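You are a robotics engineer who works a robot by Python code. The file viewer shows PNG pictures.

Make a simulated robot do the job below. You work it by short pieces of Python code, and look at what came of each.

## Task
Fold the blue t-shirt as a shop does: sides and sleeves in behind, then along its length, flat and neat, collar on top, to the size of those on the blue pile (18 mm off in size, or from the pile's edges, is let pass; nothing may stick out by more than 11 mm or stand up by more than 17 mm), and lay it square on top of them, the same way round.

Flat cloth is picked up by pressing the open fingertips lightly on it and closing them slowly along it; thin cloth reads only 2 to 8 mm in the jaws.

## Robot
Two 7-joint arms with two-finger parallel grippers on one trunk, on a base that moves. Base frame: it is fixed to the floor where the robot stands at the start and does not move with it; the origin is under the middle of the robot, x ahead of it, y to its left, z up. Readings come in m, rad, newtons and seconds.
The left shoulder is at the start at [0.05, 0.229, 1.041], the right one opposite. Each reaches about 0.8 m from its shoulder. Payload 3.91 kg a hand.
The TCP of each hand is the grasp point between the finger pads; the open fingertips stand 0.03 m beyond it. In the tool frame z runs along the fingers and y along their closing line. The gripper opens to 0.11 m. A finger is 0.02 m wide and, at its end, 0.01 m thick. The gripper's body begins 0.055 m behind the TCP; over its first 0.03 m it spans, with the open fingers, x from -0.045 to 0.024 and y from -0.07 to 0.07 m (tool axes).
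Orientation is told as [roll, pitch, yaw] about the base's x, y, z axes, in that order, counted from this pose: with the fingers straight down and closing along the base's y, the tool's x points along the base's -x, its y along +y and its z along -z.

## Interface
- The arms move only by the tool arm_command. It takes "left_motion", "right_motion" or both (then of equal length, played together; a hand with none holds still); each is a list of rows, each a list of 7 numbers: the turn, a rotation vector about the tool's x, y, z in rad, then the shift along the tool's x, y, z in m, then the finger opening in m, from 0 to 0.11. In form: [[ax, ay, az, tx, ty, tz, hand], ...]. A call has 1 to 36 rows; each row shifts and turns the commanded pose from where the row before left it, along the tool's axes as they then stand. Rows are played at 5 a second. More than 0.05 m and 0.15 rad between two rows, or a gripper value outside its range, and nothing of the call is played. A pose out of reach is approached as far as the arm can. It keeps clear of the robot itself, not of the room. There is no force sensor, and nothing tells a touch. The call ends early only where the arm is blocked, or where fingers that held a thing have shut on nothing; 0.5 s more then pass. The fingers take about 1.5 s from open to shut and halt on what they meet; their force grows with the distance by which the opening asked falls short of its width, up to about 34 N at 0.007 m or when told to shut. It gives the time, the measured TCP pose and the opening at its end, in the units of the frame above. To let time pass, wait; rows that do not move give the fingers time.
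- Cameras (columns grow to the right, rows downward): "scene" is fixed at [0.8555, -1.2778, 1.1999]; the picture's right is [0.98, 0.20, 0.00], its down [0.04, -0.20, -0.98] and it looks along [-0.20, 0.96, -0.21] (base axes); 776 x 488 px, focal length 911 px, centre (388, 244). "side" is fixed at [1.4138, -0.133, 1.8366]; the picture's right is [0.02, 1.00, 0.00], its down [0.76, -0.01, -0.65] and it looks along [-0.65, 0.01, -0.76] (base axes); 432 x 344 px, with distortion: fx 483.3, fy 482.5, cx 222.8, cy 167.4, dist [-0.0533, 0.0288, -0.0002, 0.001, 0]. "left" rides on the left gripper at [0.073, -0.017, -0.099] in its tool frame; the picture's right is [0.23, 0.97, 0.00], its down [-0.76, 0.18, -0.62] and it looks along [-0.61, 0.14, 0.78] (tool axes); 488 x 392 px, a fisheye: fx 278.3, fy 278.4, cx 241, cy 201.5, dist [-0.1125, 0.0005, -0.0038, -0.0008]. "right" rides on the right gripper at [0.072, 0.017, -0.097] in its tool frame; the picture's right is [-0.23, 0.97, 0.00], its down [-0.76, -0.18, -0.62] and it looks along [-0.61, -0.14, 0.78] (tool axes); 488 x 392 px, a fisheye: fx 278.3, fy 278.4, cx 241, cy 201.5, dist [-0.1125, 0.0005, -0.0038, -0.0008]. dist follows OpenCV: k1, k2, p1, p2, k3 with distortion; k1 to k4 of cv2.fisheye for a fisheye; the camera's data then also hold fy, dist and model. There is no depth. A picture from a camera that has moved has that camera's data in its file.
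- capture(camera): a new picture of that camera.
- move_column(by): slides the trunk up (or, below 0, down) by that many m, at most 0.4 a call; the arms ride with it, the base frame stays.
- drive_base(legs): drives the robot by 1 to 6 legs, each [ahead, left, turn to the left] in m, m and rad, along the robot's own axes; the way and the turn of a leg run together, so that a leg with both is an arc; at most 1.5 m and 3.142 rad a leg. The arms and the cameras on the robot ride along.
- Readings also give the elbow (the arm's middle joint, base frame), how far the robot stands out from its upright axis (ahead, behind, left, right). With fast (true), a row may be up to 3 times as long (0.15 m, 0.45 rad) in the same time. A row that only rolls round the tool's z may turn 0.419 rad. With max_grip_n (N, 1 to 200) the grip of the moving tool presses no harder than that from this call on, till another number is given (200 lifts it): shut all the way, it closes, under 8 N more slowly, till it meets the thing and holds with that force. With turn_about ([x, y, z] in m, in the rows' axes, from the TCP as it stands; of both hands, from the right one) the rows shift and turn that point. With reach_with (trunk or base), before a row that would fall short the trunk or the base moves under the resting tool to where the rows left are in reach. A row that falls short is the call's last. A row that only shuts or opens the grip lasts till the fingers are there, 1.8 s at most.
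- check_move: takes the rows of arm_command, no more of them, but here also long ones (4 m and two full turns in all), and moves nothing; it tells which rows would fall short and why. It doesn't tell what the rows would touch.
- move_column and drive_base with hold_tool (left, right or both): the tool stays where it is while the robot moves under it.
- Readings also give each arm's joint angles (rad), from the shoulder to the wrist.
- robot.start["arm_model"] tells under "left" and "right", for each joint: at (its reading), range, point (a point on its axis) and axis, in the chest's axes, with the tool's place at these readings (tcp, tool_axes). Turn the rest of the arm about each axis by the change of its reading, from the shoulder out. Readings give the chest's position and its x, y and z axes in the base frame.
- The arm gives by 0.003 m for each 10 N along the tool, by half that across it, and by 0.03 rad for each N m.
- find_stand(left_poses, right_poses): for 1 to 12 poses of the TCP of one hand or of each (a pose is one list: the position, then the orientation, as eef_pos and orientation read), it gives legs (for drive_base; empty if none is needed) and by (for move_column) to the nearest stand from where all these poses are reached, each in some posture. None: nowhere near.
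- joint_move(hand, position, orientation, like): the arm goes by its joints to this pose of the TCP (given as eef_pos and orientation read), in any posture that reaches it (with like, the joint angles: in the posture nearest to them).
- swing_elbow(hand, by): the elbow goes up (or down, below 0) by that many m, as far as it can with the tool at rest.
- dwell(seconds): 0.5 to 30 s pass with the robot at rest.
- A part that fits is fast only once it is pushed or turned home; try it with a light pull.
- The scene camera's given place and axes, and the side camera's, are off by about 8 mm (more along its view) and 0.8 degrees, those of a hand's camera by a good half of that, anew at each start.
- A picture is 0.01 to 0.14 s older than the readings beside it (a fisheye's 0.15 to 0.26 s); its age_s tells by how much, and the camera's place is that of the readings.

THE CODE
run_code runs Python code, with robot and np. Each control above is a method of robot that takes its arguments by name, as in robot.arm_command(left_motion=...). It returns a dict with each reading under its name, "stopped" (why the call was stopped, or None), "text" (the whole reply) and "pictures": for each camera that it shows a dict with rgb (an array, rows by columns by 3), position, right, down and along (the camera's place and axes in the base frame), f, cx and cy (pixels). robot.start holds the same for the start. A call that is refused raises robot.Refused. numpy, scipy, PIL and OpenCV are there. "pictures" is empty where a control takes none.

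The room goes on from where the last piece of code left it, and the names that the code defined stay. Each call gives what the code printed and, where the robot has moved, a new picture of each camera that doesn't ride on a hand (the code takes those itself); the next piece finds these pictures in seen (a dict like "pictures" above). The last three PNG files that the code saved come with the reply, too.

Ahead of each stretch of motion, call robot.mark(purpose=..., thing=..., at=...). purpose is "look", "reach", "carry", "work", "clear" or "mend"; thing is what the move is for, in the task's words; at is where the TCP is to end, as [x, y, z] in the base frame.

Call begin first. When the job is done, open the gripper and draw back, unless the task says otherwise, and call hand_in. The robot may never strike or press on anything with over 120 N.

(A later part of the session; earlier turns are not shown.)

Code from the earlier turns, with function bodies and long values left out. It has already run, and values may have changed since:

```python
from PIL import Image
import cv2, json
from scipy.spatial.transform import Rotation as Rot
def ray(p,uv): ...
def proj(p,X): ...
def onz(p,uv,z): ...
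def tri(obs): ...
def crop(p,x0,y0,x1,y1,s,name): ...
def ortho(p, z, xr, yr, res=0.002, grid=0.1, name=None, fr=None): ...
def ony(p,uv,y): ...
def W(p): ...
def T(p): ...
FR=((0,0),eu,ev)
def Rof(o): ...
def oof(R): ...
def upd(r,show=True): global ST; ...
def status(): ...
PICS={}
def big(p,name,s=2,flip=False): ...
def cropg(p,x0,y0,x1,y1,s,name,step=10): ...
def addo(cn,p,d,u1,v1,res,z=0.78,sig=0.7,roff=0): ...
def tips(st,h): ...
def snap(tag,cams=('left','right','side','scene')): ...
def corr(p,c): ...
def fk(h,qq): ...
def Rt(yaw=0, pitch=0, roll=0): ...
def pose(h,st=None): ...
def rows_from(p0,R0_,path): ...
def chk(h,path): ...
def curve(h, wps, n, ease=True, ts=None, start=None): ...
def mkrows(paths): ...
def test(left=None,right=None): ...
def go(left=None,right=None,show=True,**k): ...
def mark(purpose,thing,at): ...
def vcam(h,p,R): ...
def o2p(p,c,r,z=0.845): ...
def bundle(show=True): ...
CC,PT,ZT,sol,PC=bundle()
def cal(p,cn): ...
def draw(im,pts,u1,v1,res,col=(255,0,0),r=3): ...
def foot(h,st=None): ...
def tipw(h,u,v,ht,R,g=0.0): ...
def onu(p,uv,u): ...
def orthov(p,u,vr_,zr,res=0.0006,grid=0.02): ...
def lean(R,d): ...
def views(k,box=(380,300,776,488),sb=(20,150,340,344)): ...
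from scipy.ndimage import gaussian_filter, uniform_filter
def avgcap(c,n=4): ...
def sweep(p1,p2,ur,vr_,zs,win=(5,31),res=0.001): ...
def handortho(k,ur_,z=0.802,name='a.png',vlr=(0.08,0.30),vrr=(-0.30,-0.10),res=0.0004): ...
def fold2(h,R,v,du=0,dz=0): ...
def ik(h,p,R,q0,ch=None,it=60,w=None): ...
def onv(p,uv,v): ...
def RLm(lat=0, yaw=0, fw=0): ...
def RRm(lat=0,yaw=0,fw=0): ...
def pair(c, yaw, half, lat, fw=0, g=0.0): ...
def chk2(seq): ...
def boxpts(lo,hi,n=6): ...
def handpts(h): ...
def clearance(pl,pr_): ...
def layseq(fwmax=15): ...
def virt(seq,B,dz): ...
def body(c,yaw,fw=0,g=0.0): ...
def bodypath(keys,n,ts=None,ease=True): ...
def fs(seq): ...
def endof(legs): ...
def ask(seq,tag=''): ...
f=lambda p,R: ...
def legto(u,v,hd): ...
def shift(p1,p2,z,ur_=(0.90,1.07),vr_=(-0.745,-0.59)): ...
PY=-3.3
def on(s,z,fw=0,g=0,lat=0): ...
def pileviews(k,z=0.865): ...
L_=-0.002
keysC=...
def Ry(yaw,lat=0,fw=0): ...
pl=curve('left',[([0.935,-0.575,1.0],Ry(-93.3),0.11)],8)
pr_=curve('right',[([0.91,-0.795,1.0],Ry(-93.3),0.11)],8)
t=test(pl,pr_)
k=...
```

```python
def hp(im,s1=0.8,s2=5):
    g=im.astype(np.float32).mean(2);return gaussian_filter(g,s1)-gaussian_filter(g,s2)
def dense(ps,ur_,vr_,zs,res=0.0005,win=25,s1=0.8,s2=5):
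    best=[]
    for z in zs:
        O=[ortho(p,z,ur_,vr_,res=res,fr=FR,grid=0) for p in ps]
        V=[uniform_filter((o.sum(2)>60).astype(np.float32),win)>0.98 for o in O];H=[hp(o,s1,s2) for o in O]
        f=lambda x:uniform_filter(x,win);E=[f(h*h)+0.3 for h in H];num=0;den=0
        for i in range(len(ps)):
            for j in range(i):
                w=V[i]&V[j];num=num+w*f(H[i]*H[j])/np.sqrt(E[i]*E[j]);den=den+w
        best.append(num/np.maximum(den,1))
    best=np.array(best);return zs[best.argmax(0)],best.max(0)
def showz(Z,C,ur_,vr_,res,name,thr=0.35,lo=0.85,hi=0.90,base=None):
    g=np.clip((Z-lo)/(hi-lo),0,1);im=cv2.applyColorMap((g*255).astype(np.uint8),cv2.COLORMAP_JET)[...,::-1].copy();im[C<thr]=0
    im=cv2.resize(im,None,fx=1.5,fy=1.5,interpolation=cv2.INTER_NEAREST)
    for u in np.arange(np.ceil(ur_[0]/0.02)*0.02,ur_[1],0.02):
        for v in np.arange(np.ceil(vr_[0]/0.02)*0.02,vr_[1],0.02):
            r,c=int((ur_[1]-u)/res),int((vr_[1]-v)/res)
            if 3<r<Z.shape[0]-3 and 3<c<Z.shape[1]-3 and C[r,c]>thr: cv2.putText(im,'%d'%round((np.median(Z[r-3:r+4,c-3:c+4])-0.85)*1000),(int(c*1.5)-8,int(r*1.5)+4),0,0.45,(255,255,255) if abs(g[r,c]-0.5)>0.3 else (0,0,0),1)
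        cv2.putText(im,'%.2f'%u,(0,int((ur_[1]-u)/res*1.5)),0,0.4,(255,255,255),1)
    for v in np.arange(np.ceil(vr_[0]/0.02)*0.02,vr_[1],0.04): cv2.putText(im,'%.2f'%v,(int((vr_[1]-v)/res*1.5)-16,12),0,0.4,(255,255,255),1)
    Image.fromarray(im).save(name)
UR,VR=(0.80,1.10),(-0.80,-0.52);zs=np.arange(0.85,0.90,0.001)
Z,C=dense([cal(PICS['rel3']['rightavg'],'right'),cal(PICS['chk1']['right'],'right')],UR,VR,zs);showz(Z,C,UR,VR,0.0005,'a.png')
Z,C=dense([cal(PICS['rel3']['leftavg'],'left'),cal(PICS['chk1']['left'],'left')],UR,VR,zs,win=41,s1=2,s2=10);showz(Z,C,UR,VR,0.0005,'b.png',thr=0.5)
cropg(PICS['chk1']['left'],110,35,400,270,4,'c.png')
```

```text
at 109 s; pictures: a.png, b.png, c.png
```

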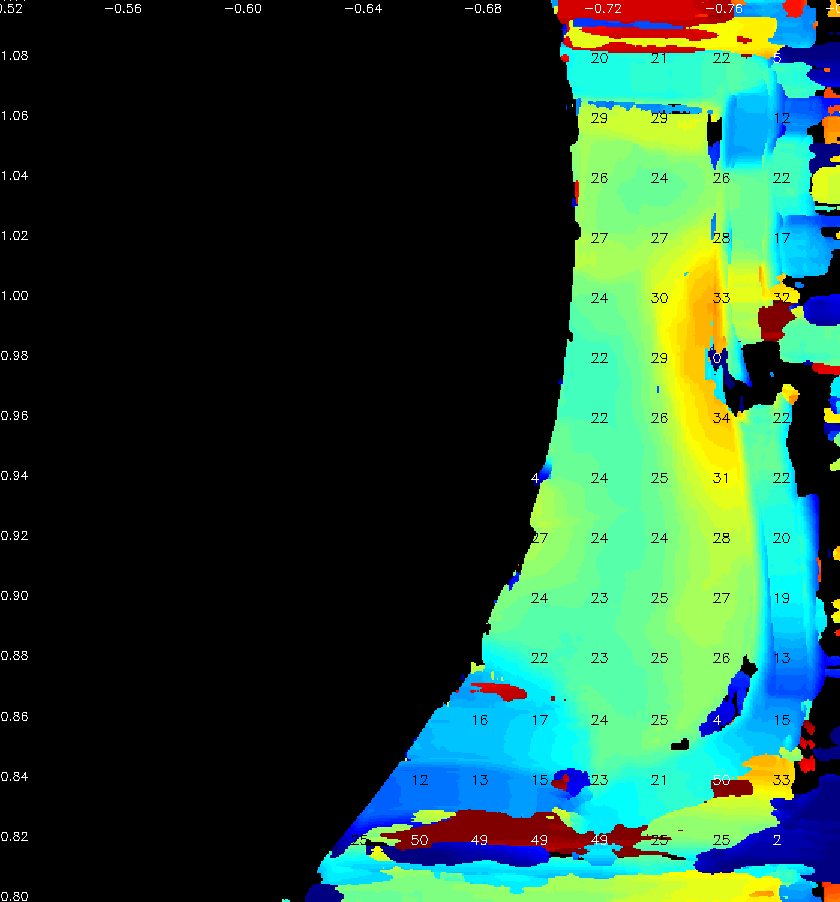

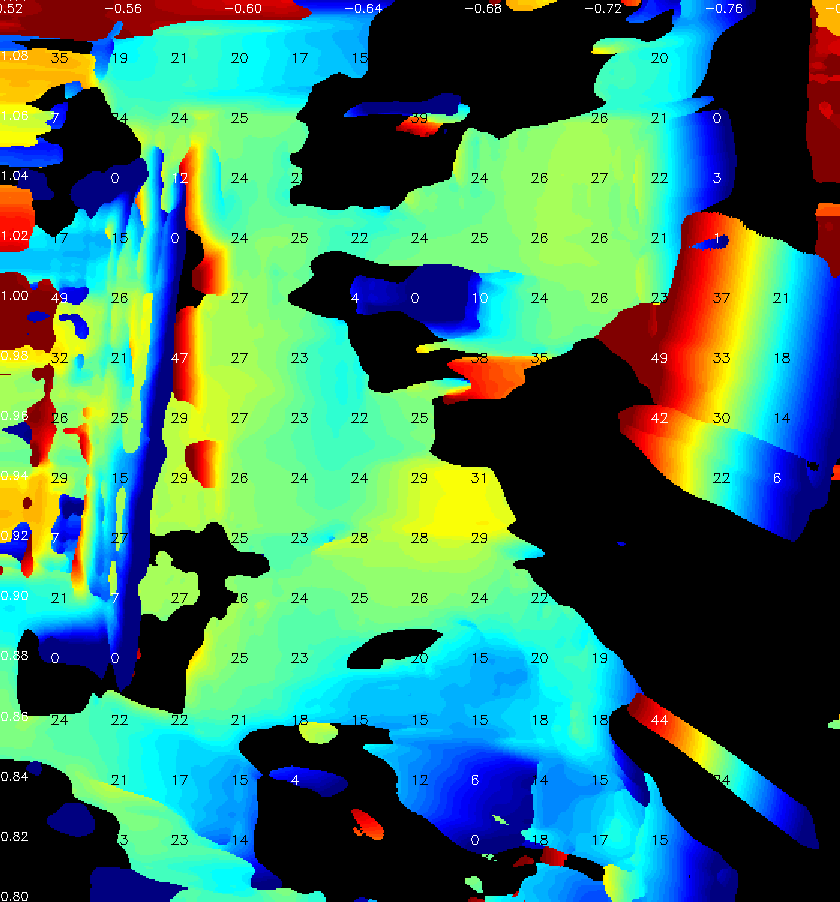

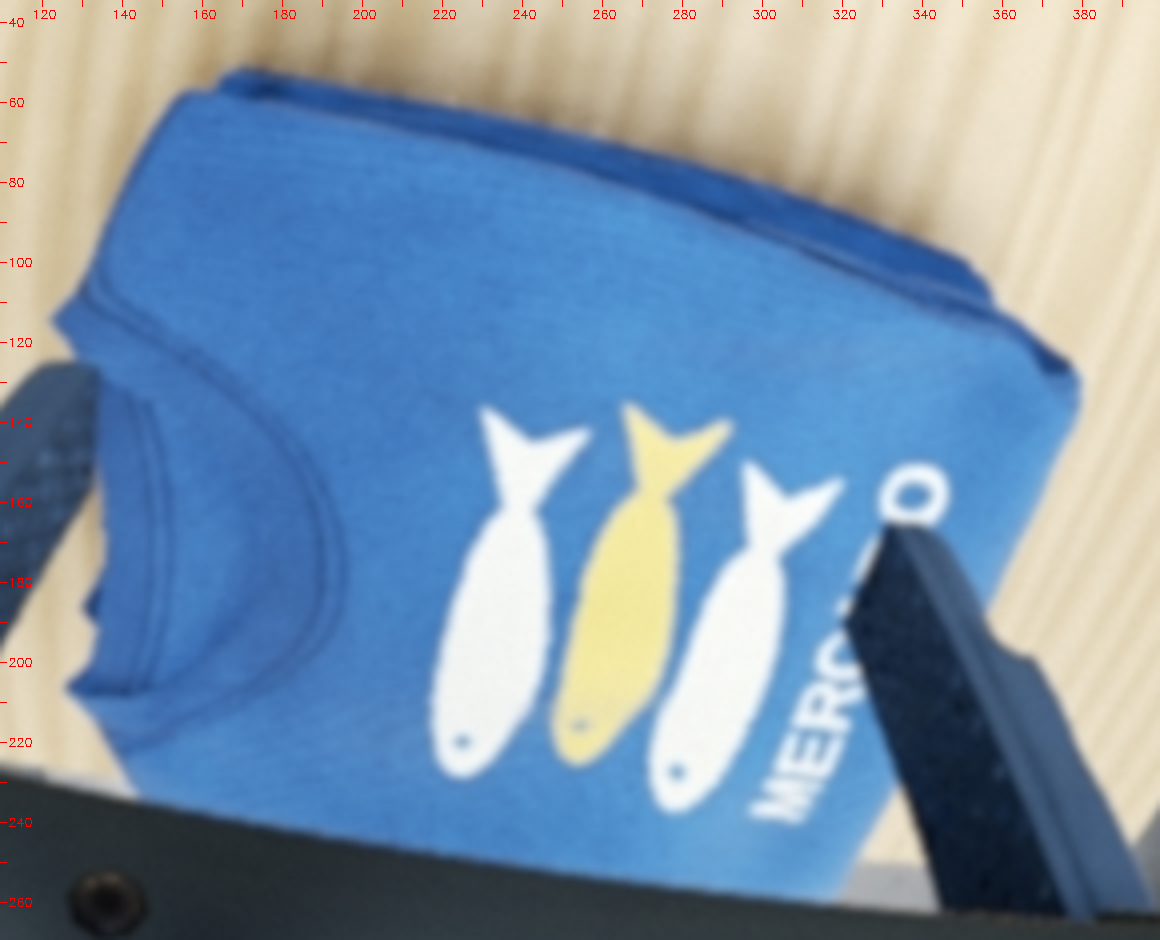

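```python
RLs=Rt(-93.3);RRs=Rt(86.7)
pl=curve('left',[([0.905,-0.52,0.96],RLs,0.06),([0.897,-0.508,0.905],RLs,0.035)],28)
pr_=curve('right',[([0.905,-0.805,0.975],Rt(-170),0.07),([0.90,-0.815,0.94],Rt(-235),0.045),([0.897,-0.822,0.905],RRs,0.035)],28)
print(min(clearance(pl,pr_)))
t=test(pl,pr_);print(t)
if t.startswith('every'):
    mark('mend','the blue t-shirt, shoulders spread too wide',[0.897,-0.767,0.88])
    go(pl,pr_)
    k=snap('side1',());k['left']=avgcap('left');k['right']=avgcap('right')
    big(k['left'],'a.png');big(k['right'],'b.png')
    Image.fromarray(np.hstack([ortho(cal(k['left'],'left'),0.87,(0.78,1.12),(-0.72,-0.48),res=0.0004,fr=FR,grid=0.02),ortho(cal(k['right'],'right'),0.866,(0.78,1.12),(-0.85,-0.61),res=0.0004,fr=FR,grid=0.02)])).save('c.png')
```

```text
0.076
every row is in reach
t 114.9 stopped None base [ 0.4772 -0.5189] -0.0726 chest [ 0.4743 -0.5153  1.0401]
  left [ 0.8969 -0.5081  0.9055] [  0.    0.1 -93.4] grip 0.035 q [2.25, 0.22, -2.21, 1.758, -0.923, 1.093, 2.74] elb [ 0.79  -0.257  1.223]
  right [ 0.8979 -0.822   0.9051] [ 0.   0.1 86.7] grip 0.0347 q [2.094, 0.956, -2.07, 1.84, -1.302, 1.442, 2.344] elb [ 0.66  -1.003  1.129]
  err left [-0.1 -0.1  0.5] mm [ 0.11 -0.01 -0.13]
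  err right [ 0.9 -0.   0.1] mm [-0.11  0.01  0.01]
["left joints allow a turn about the tool's z of: [5.934, -0.524]", "right joints allow a turn about the tool's z of: [0.698, -5.236]"]
at 115 s; pictures: scene, side, a.png, b.png, c.png
```

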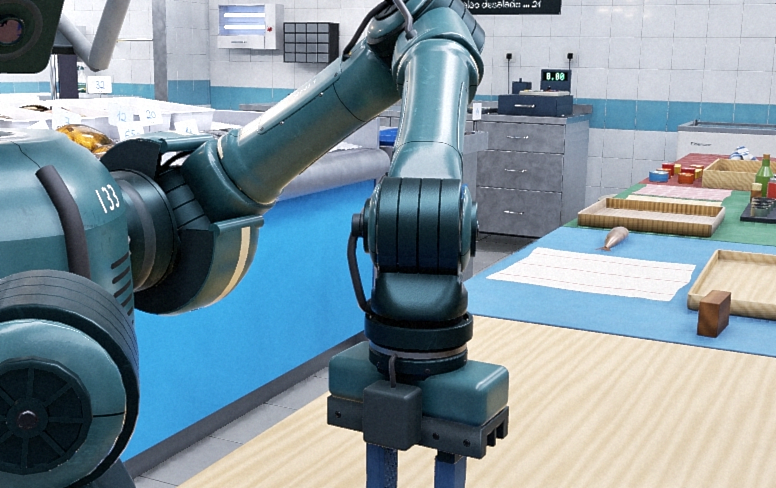

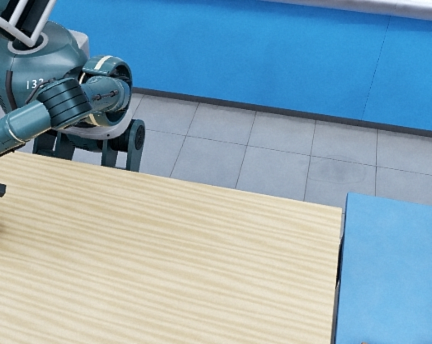

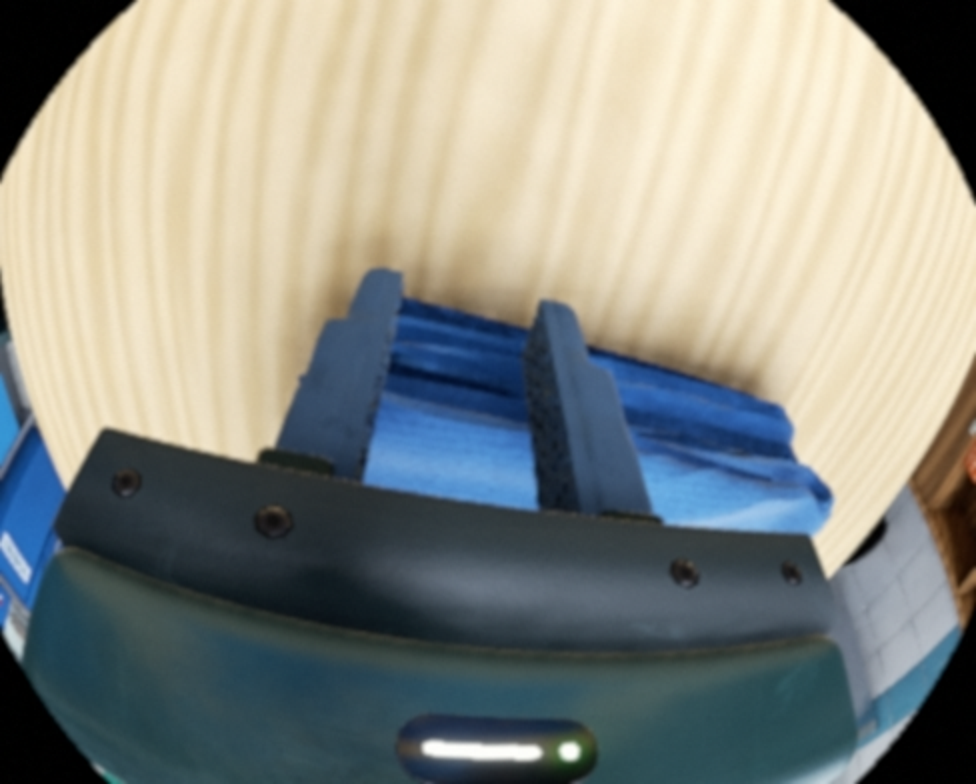

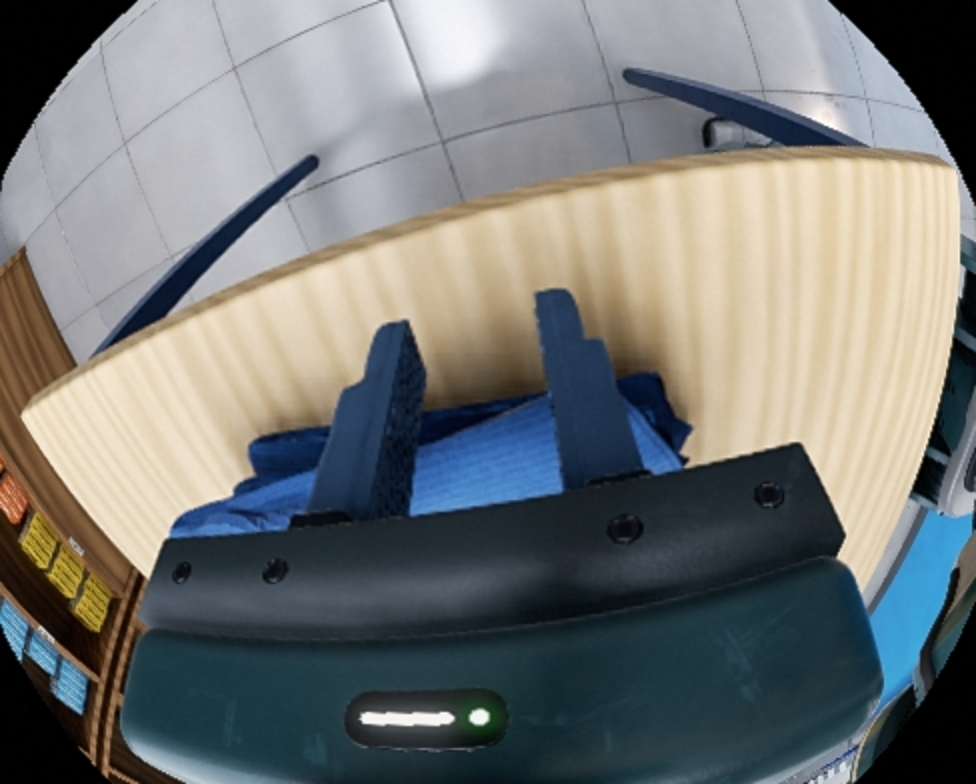

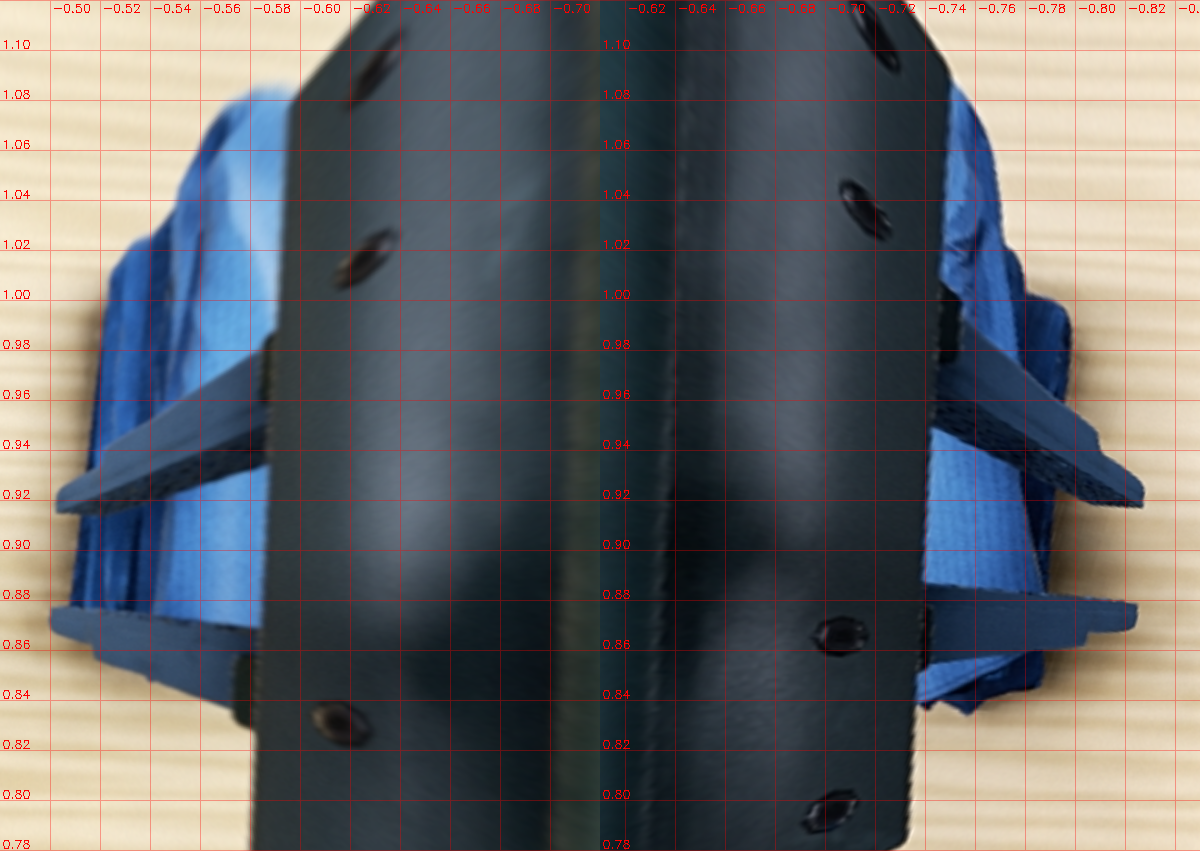

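```python
rc=cal(k['right'],'right');lc=cal(k['left'],'left')
print(T(rc['position']).round(3),T(lc['position']).round(3))
print(T(onz(rc,np.array([(955,168),(22,414),(500,205)])/2-0.25,ZT)).round(4))
c1=cal(PICS['chk1']['right'],'right')
print('chk1 corners',T(onz(c1,np.array([((964-854)/1.75,324/1.75),((1666-854)/1.75,156/1.75)])-0.25,ZT)).round(4))
def gam(p,g=0.6):
    o=dict(p);o['rgb']=(255*(p['rgb']/255.)**g).astype(np.uint8);return o
cropg(gam(rc),75,160,360,280,5,'a.png');cropg(gam(lc),140,130,425,280,5,'b.png')
```

```text
[ 0.872 -0.899  1.01 ] [ 0.888 -0.436  1.004]
[[ 0.5898 -0.8296  0.7946]
 [ 1.274  -0.8293  0.7946]
 [ 0.8849 -0.8311  0.7946]]
chk1 corners [[ 0.5886 -0.8349  0.7946]
 [ 1.2818 -0.8319  0.7946]]
at 115 s; pictures: a.png, b.png
```

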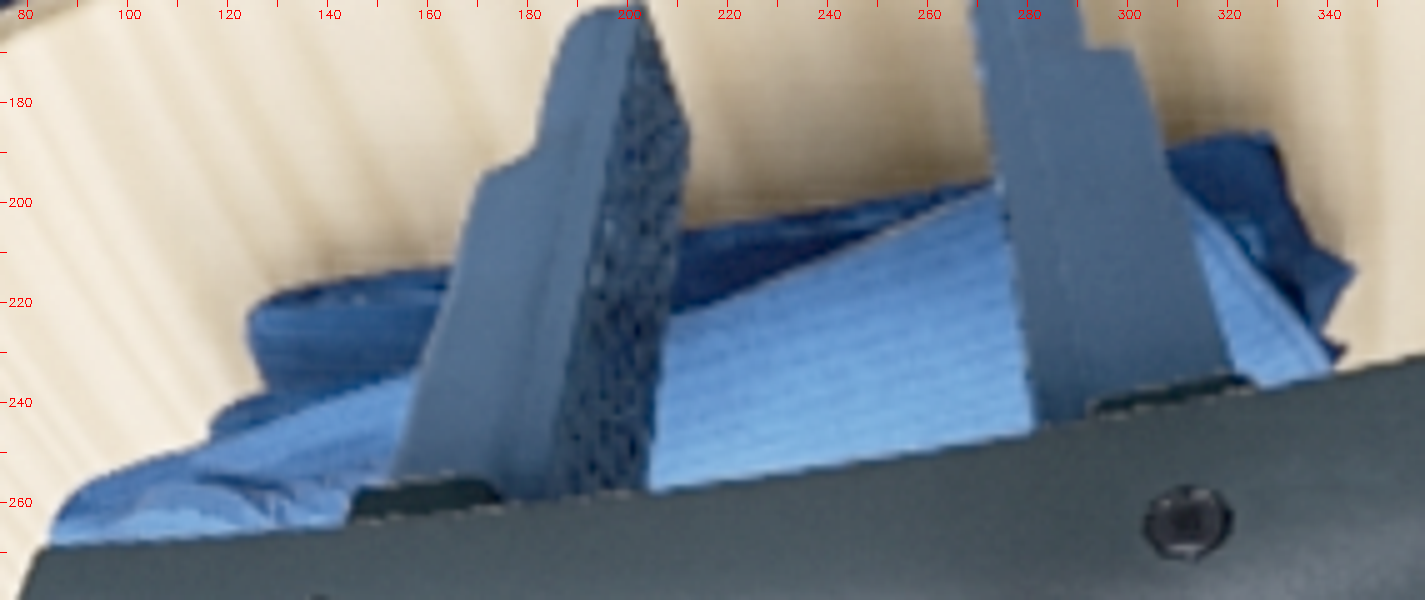

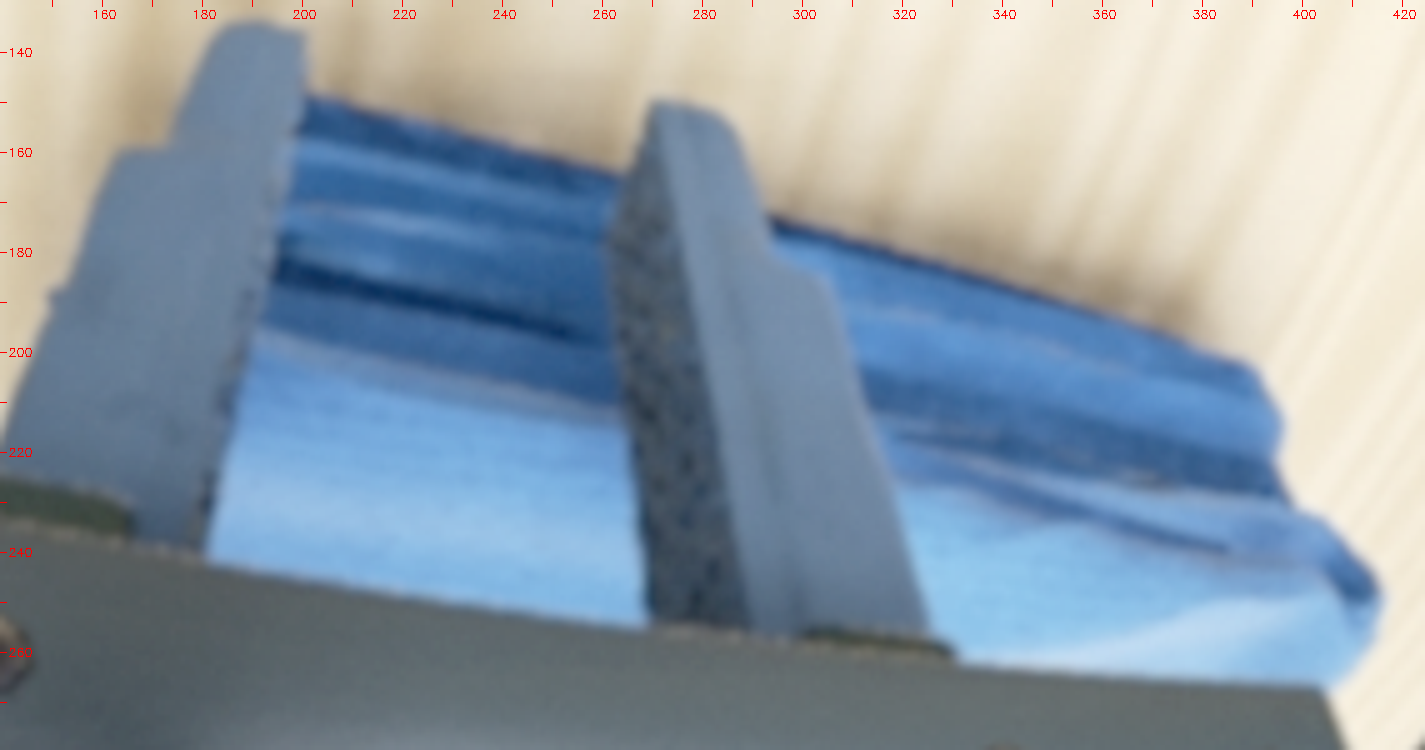

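```python
pl=curve('left',[([0.897,-0.522,0.892],RLs,0.035),([0.897,-0.545,0.885],RLs,0.035)],14,ts=[0,0.35,1])
pr_=curve('right',[([0.895,-0.796,0.886],RRs,0.035),([0.895,-0.763,0.880],RRs,0.035)],14,ts=[0,0.35,1])
t=test(pl,pr_);print(t)
if t.startswith('every'):
    mark('mend','the blue t-shirt, shoulders spread too wide',pr_[-1][0])
    go(pl,pr_)
    k=snap('push1',());k['left']=avgcap('left');k['right']=avgcap('right')
    big(k['left'],'a.png');big(k['right'],'b.png')
```

```text
every row is in reach
t 118.1 stopped None base [ 0.4772 -0.5189] -0.0726 chest [ 0.4738 -0.5152  1.0402]
  left [ 0.8972 -0.5391  0.8858] [ -0.3   1.3 -93.8] grip 0.0354 q [2.189, 0.108, -2.201, 1.67, -0.923, 1.087, 2.765] elb [ 0.801 -0.293  1.21 ]
  right [ 0.8959 -0.7678  0.8807] [ 0.   1.1 87. ] grip 0.0345 q [2.026, 0.827, -2.053, 1.885, -1.332, 1.37, 2.506] elb [ 0.695 -0.978  1.13 ]
  err left [0.2 5.9 0.8] mm [ 1.28  0.21 -0.53]
  err right [ 0.9 -4.8  0.7] mm [-1.09  0.06  0.3 ]
["left joints allow a turn about the tool's z of: [5.934, -0.524]", "right joints allow a turn about the tool's z of: [0.524, -5.411]"]
at 119 s; pictures: scene, side, a.png, b.png
```

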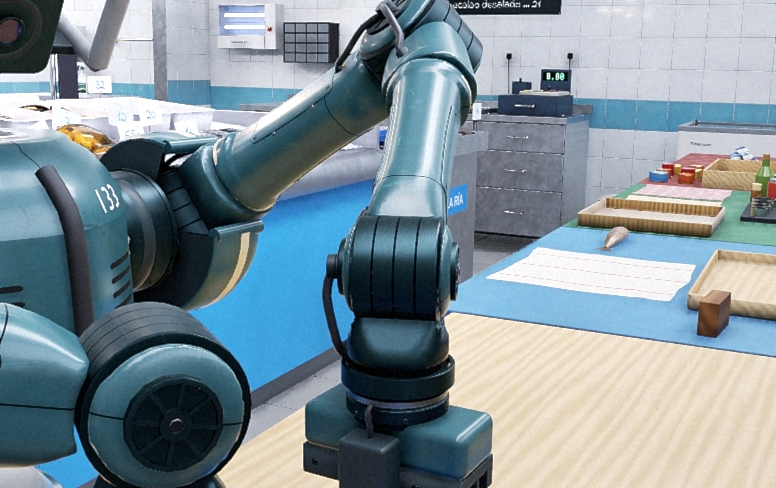

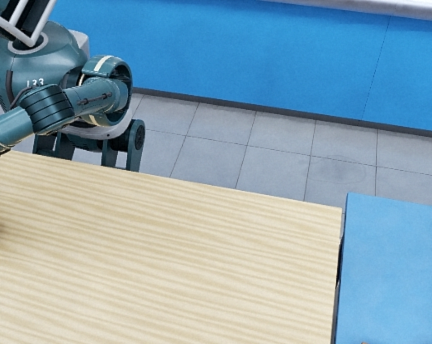

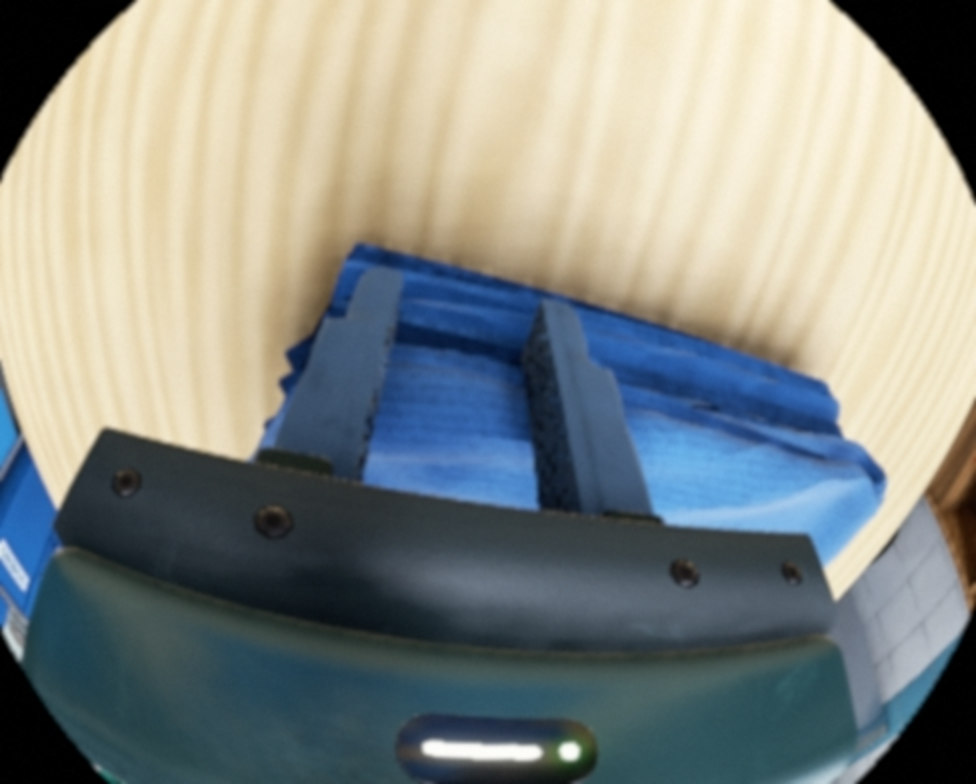

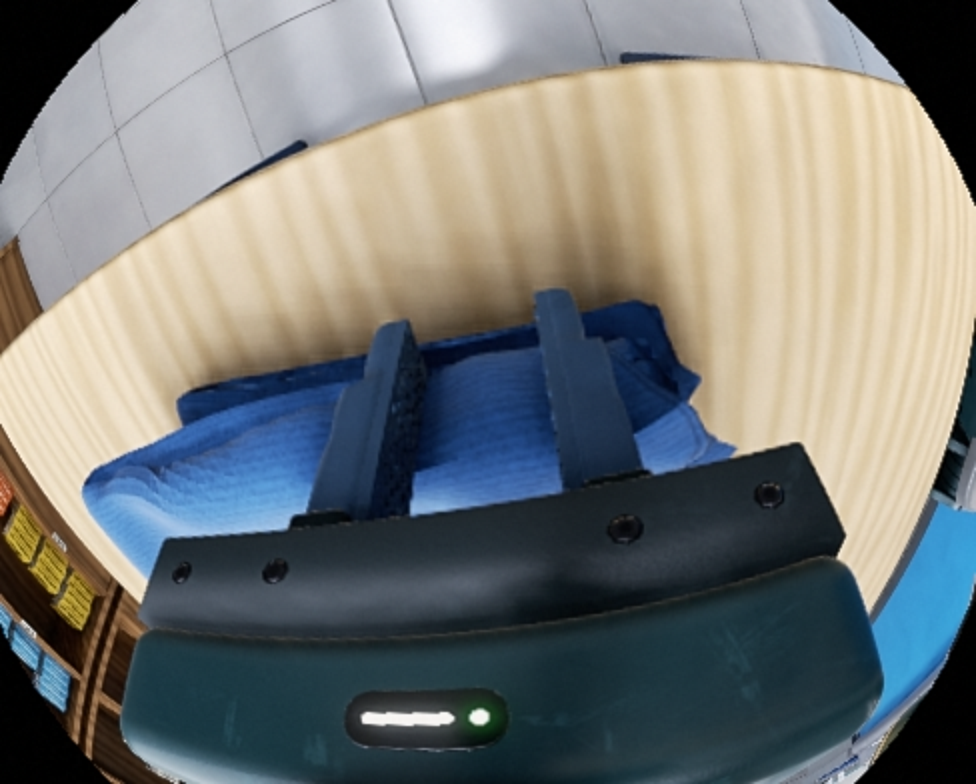

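```python
cropg(gam(k['right']),30,135,380,290,4,'c.png')
pl=curve('left',[([0.897,-0.52,0.888],RLs,0.035),([0.899,-0.522,0.93],RLs,0.05),([0.905,-0.565,0.985],RLs,0.11)],13,ts=[0,0.35,0.65,1])
pr_=curve('right',[([0.895,-0.795,0.883],RRs,0.035),([0.90,-0.793,0.93],RRs,0.05),([0.915,-0.735,0.985],RRs,0.11)],13,ts=[0,0.35,0.65,1])
print(min(clearance(pl,pr_)))
t=test(pl,pr_);print(t)
def pv2(k,z=0.875):
    lc=cal(k['left'],'left');rc=cal(k['right'],'right')
    Image.fromarray(np.hstack([k['left']['rgb'],k['right']['rgb']])).resize((1708,686),Image.BICUBIC).save('a.png')
    a=ortho(lc,z,(0.78,1.12),(-0.80,-0.50),res=0.0004,fr=FR,grid=0.02);b=ortho(rc,z,(0.78,1.12),(-0.80,-0.52),res=0.0004,fr=FR,grid=0.02)
    Image.fromarray(np.hstack([a,b])).save('b.png')
if t.startswith('every'):
    mark('clear','the blue t-shirt on the blue pile',pr_[-1][0])
    go(pl,pr_)
    k=snap('chk2',());k['left']=avgcap('left');k['right']=avgcap('right');pv2(k)
```

```text
0.079
every row is in reach
t 121.6 stopped None base [ 0.4772 -0.5189] -0.0726 chest [ 0.4742 -0.5156  1.041 ]
  left [ 0.9045 -0.5651  0.9853] [  0.2   0.  -93.4] grip 0.1097 q [2.297, 0.089, -2.075, 1.497, -0.789, 1.307, 2.695] elb [ 0.78  -0.299  1.24 ]
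  right [ 0.915  -0.7346  0.9856] [ 0.   0.1 86.8] grip 0.1099 q [2.173, 0.695, -1.951, 1.712, -1.122, 1.541, 2.473] elb [ 0.702 -0.947  1.176]
  err left [-0.5 -0.1  0.3] mm [-0.01 -0.17 -0.13]
  err right [0.  0.4 0.6] mm [-0.11  0.01  0.07]
["left joints allow a turn about the tool's z of: [5.934, -0.698]", "right joints allow a turn about the tool's z of: [0.524, -5.585]"]
at 122 s; pictures: scene, side, c.png, a.png, b.png
```

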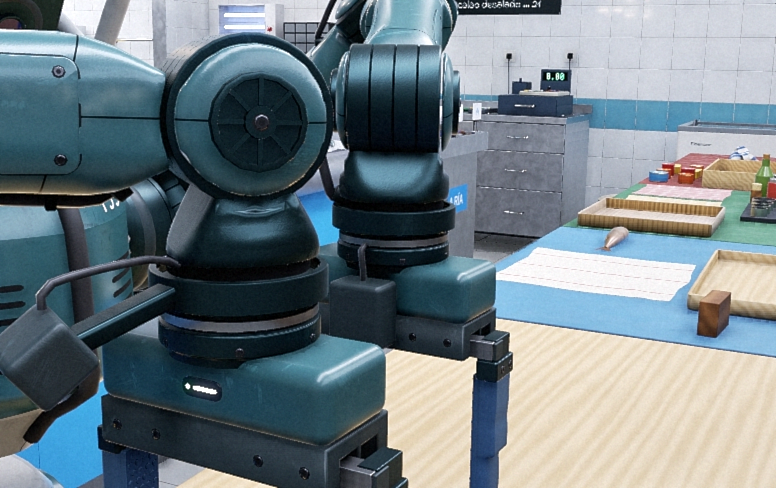

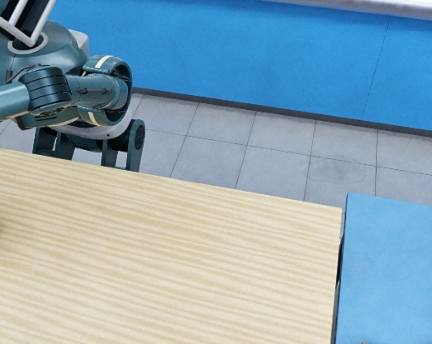

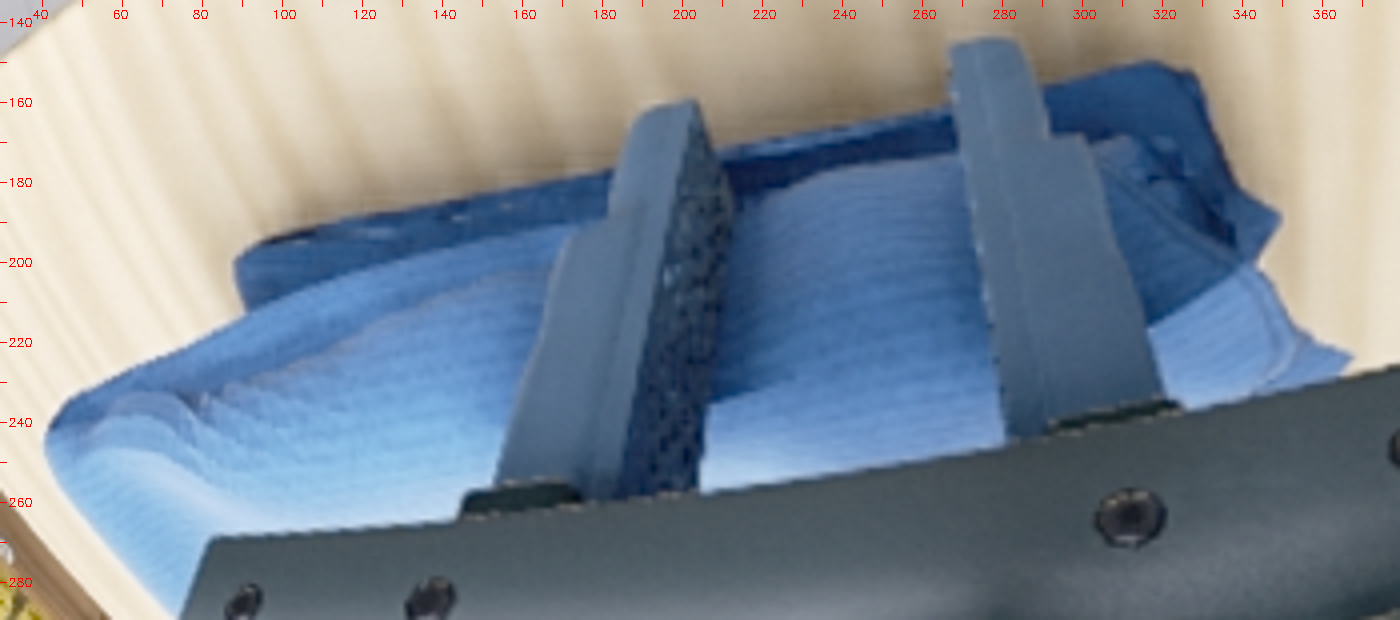

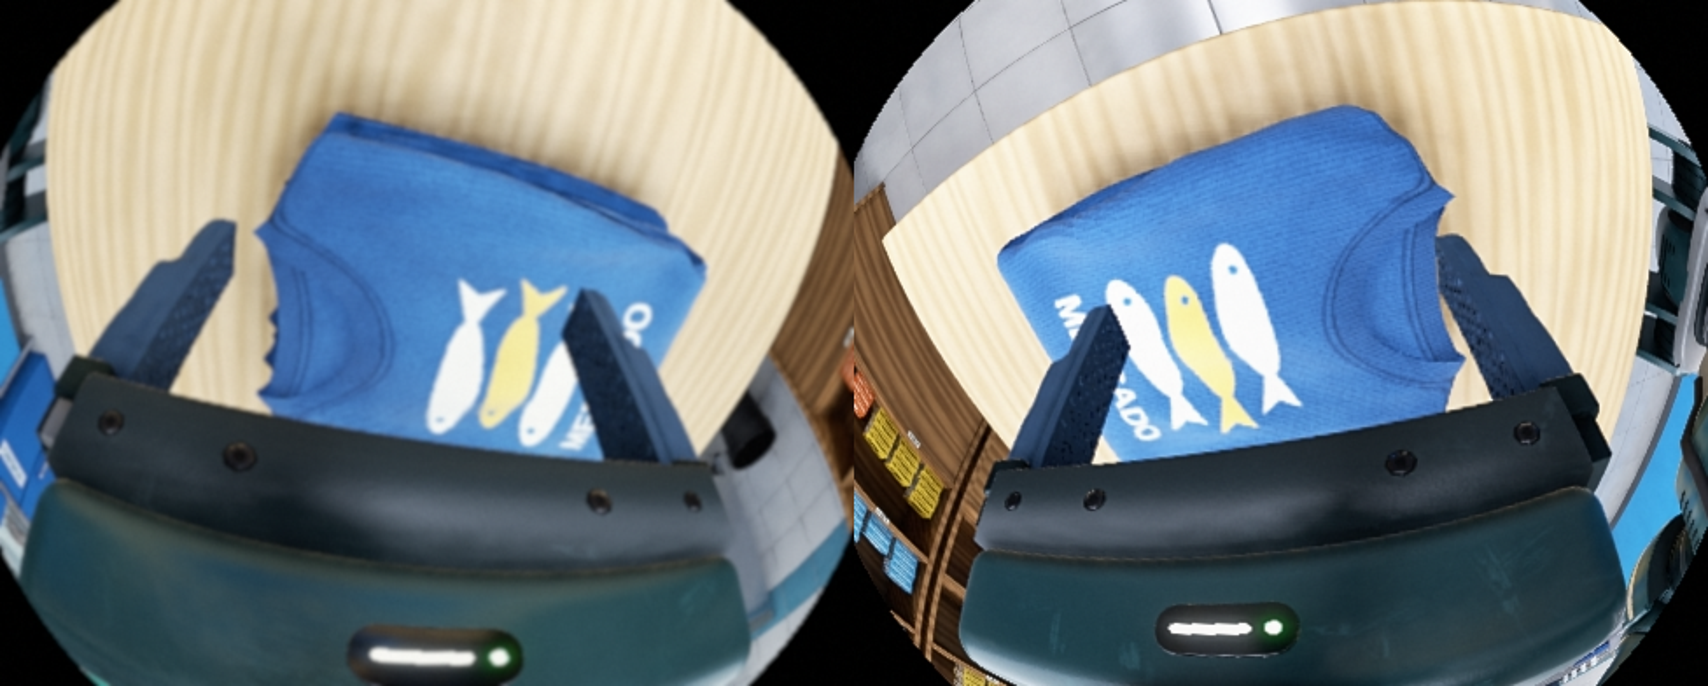

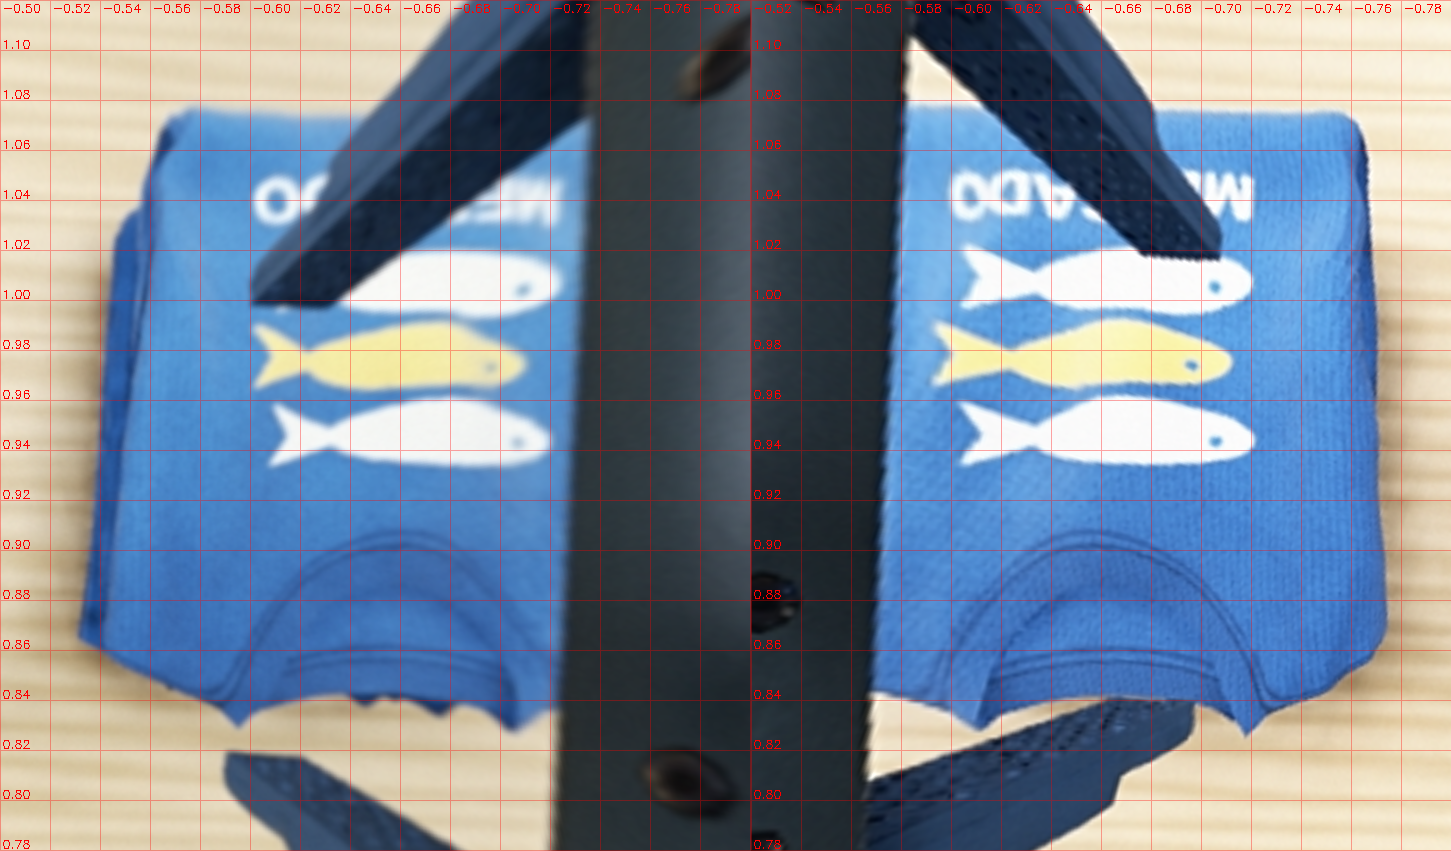

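```python
k=snap('c3',()); k['left']=avgcap('left'); k['right']=avgcap('right')
pv2(k,0.87)
print(pose('left'),pose('right'))
```

```text
(array([ 0.90452927, -0.56505053,  0.9853    ]), array([[ 5.98031905e-02,  9.98205696e-01,  2.99462607e-03],
       [ 9.98210187e-01, -5.98029214e-02, -1.79409302e-04],
       [ 0.00000000e+00,  2.99999550e-03, -9.99995500e-01]])) (array([ 0.9150013 , -0.73464332,  0.9856    ]), array([[-5.64014893e-02, -9.98408163e-01, -1.12803129e-04],
       [-9.98406166e-01,  5.64016021e-02, -1.99681499e-03],
       [ 1.99999867e-03, -1.08420217e-19, -9.99998000e-01]]))
at 122 s; pictures: a.png, b.png
```

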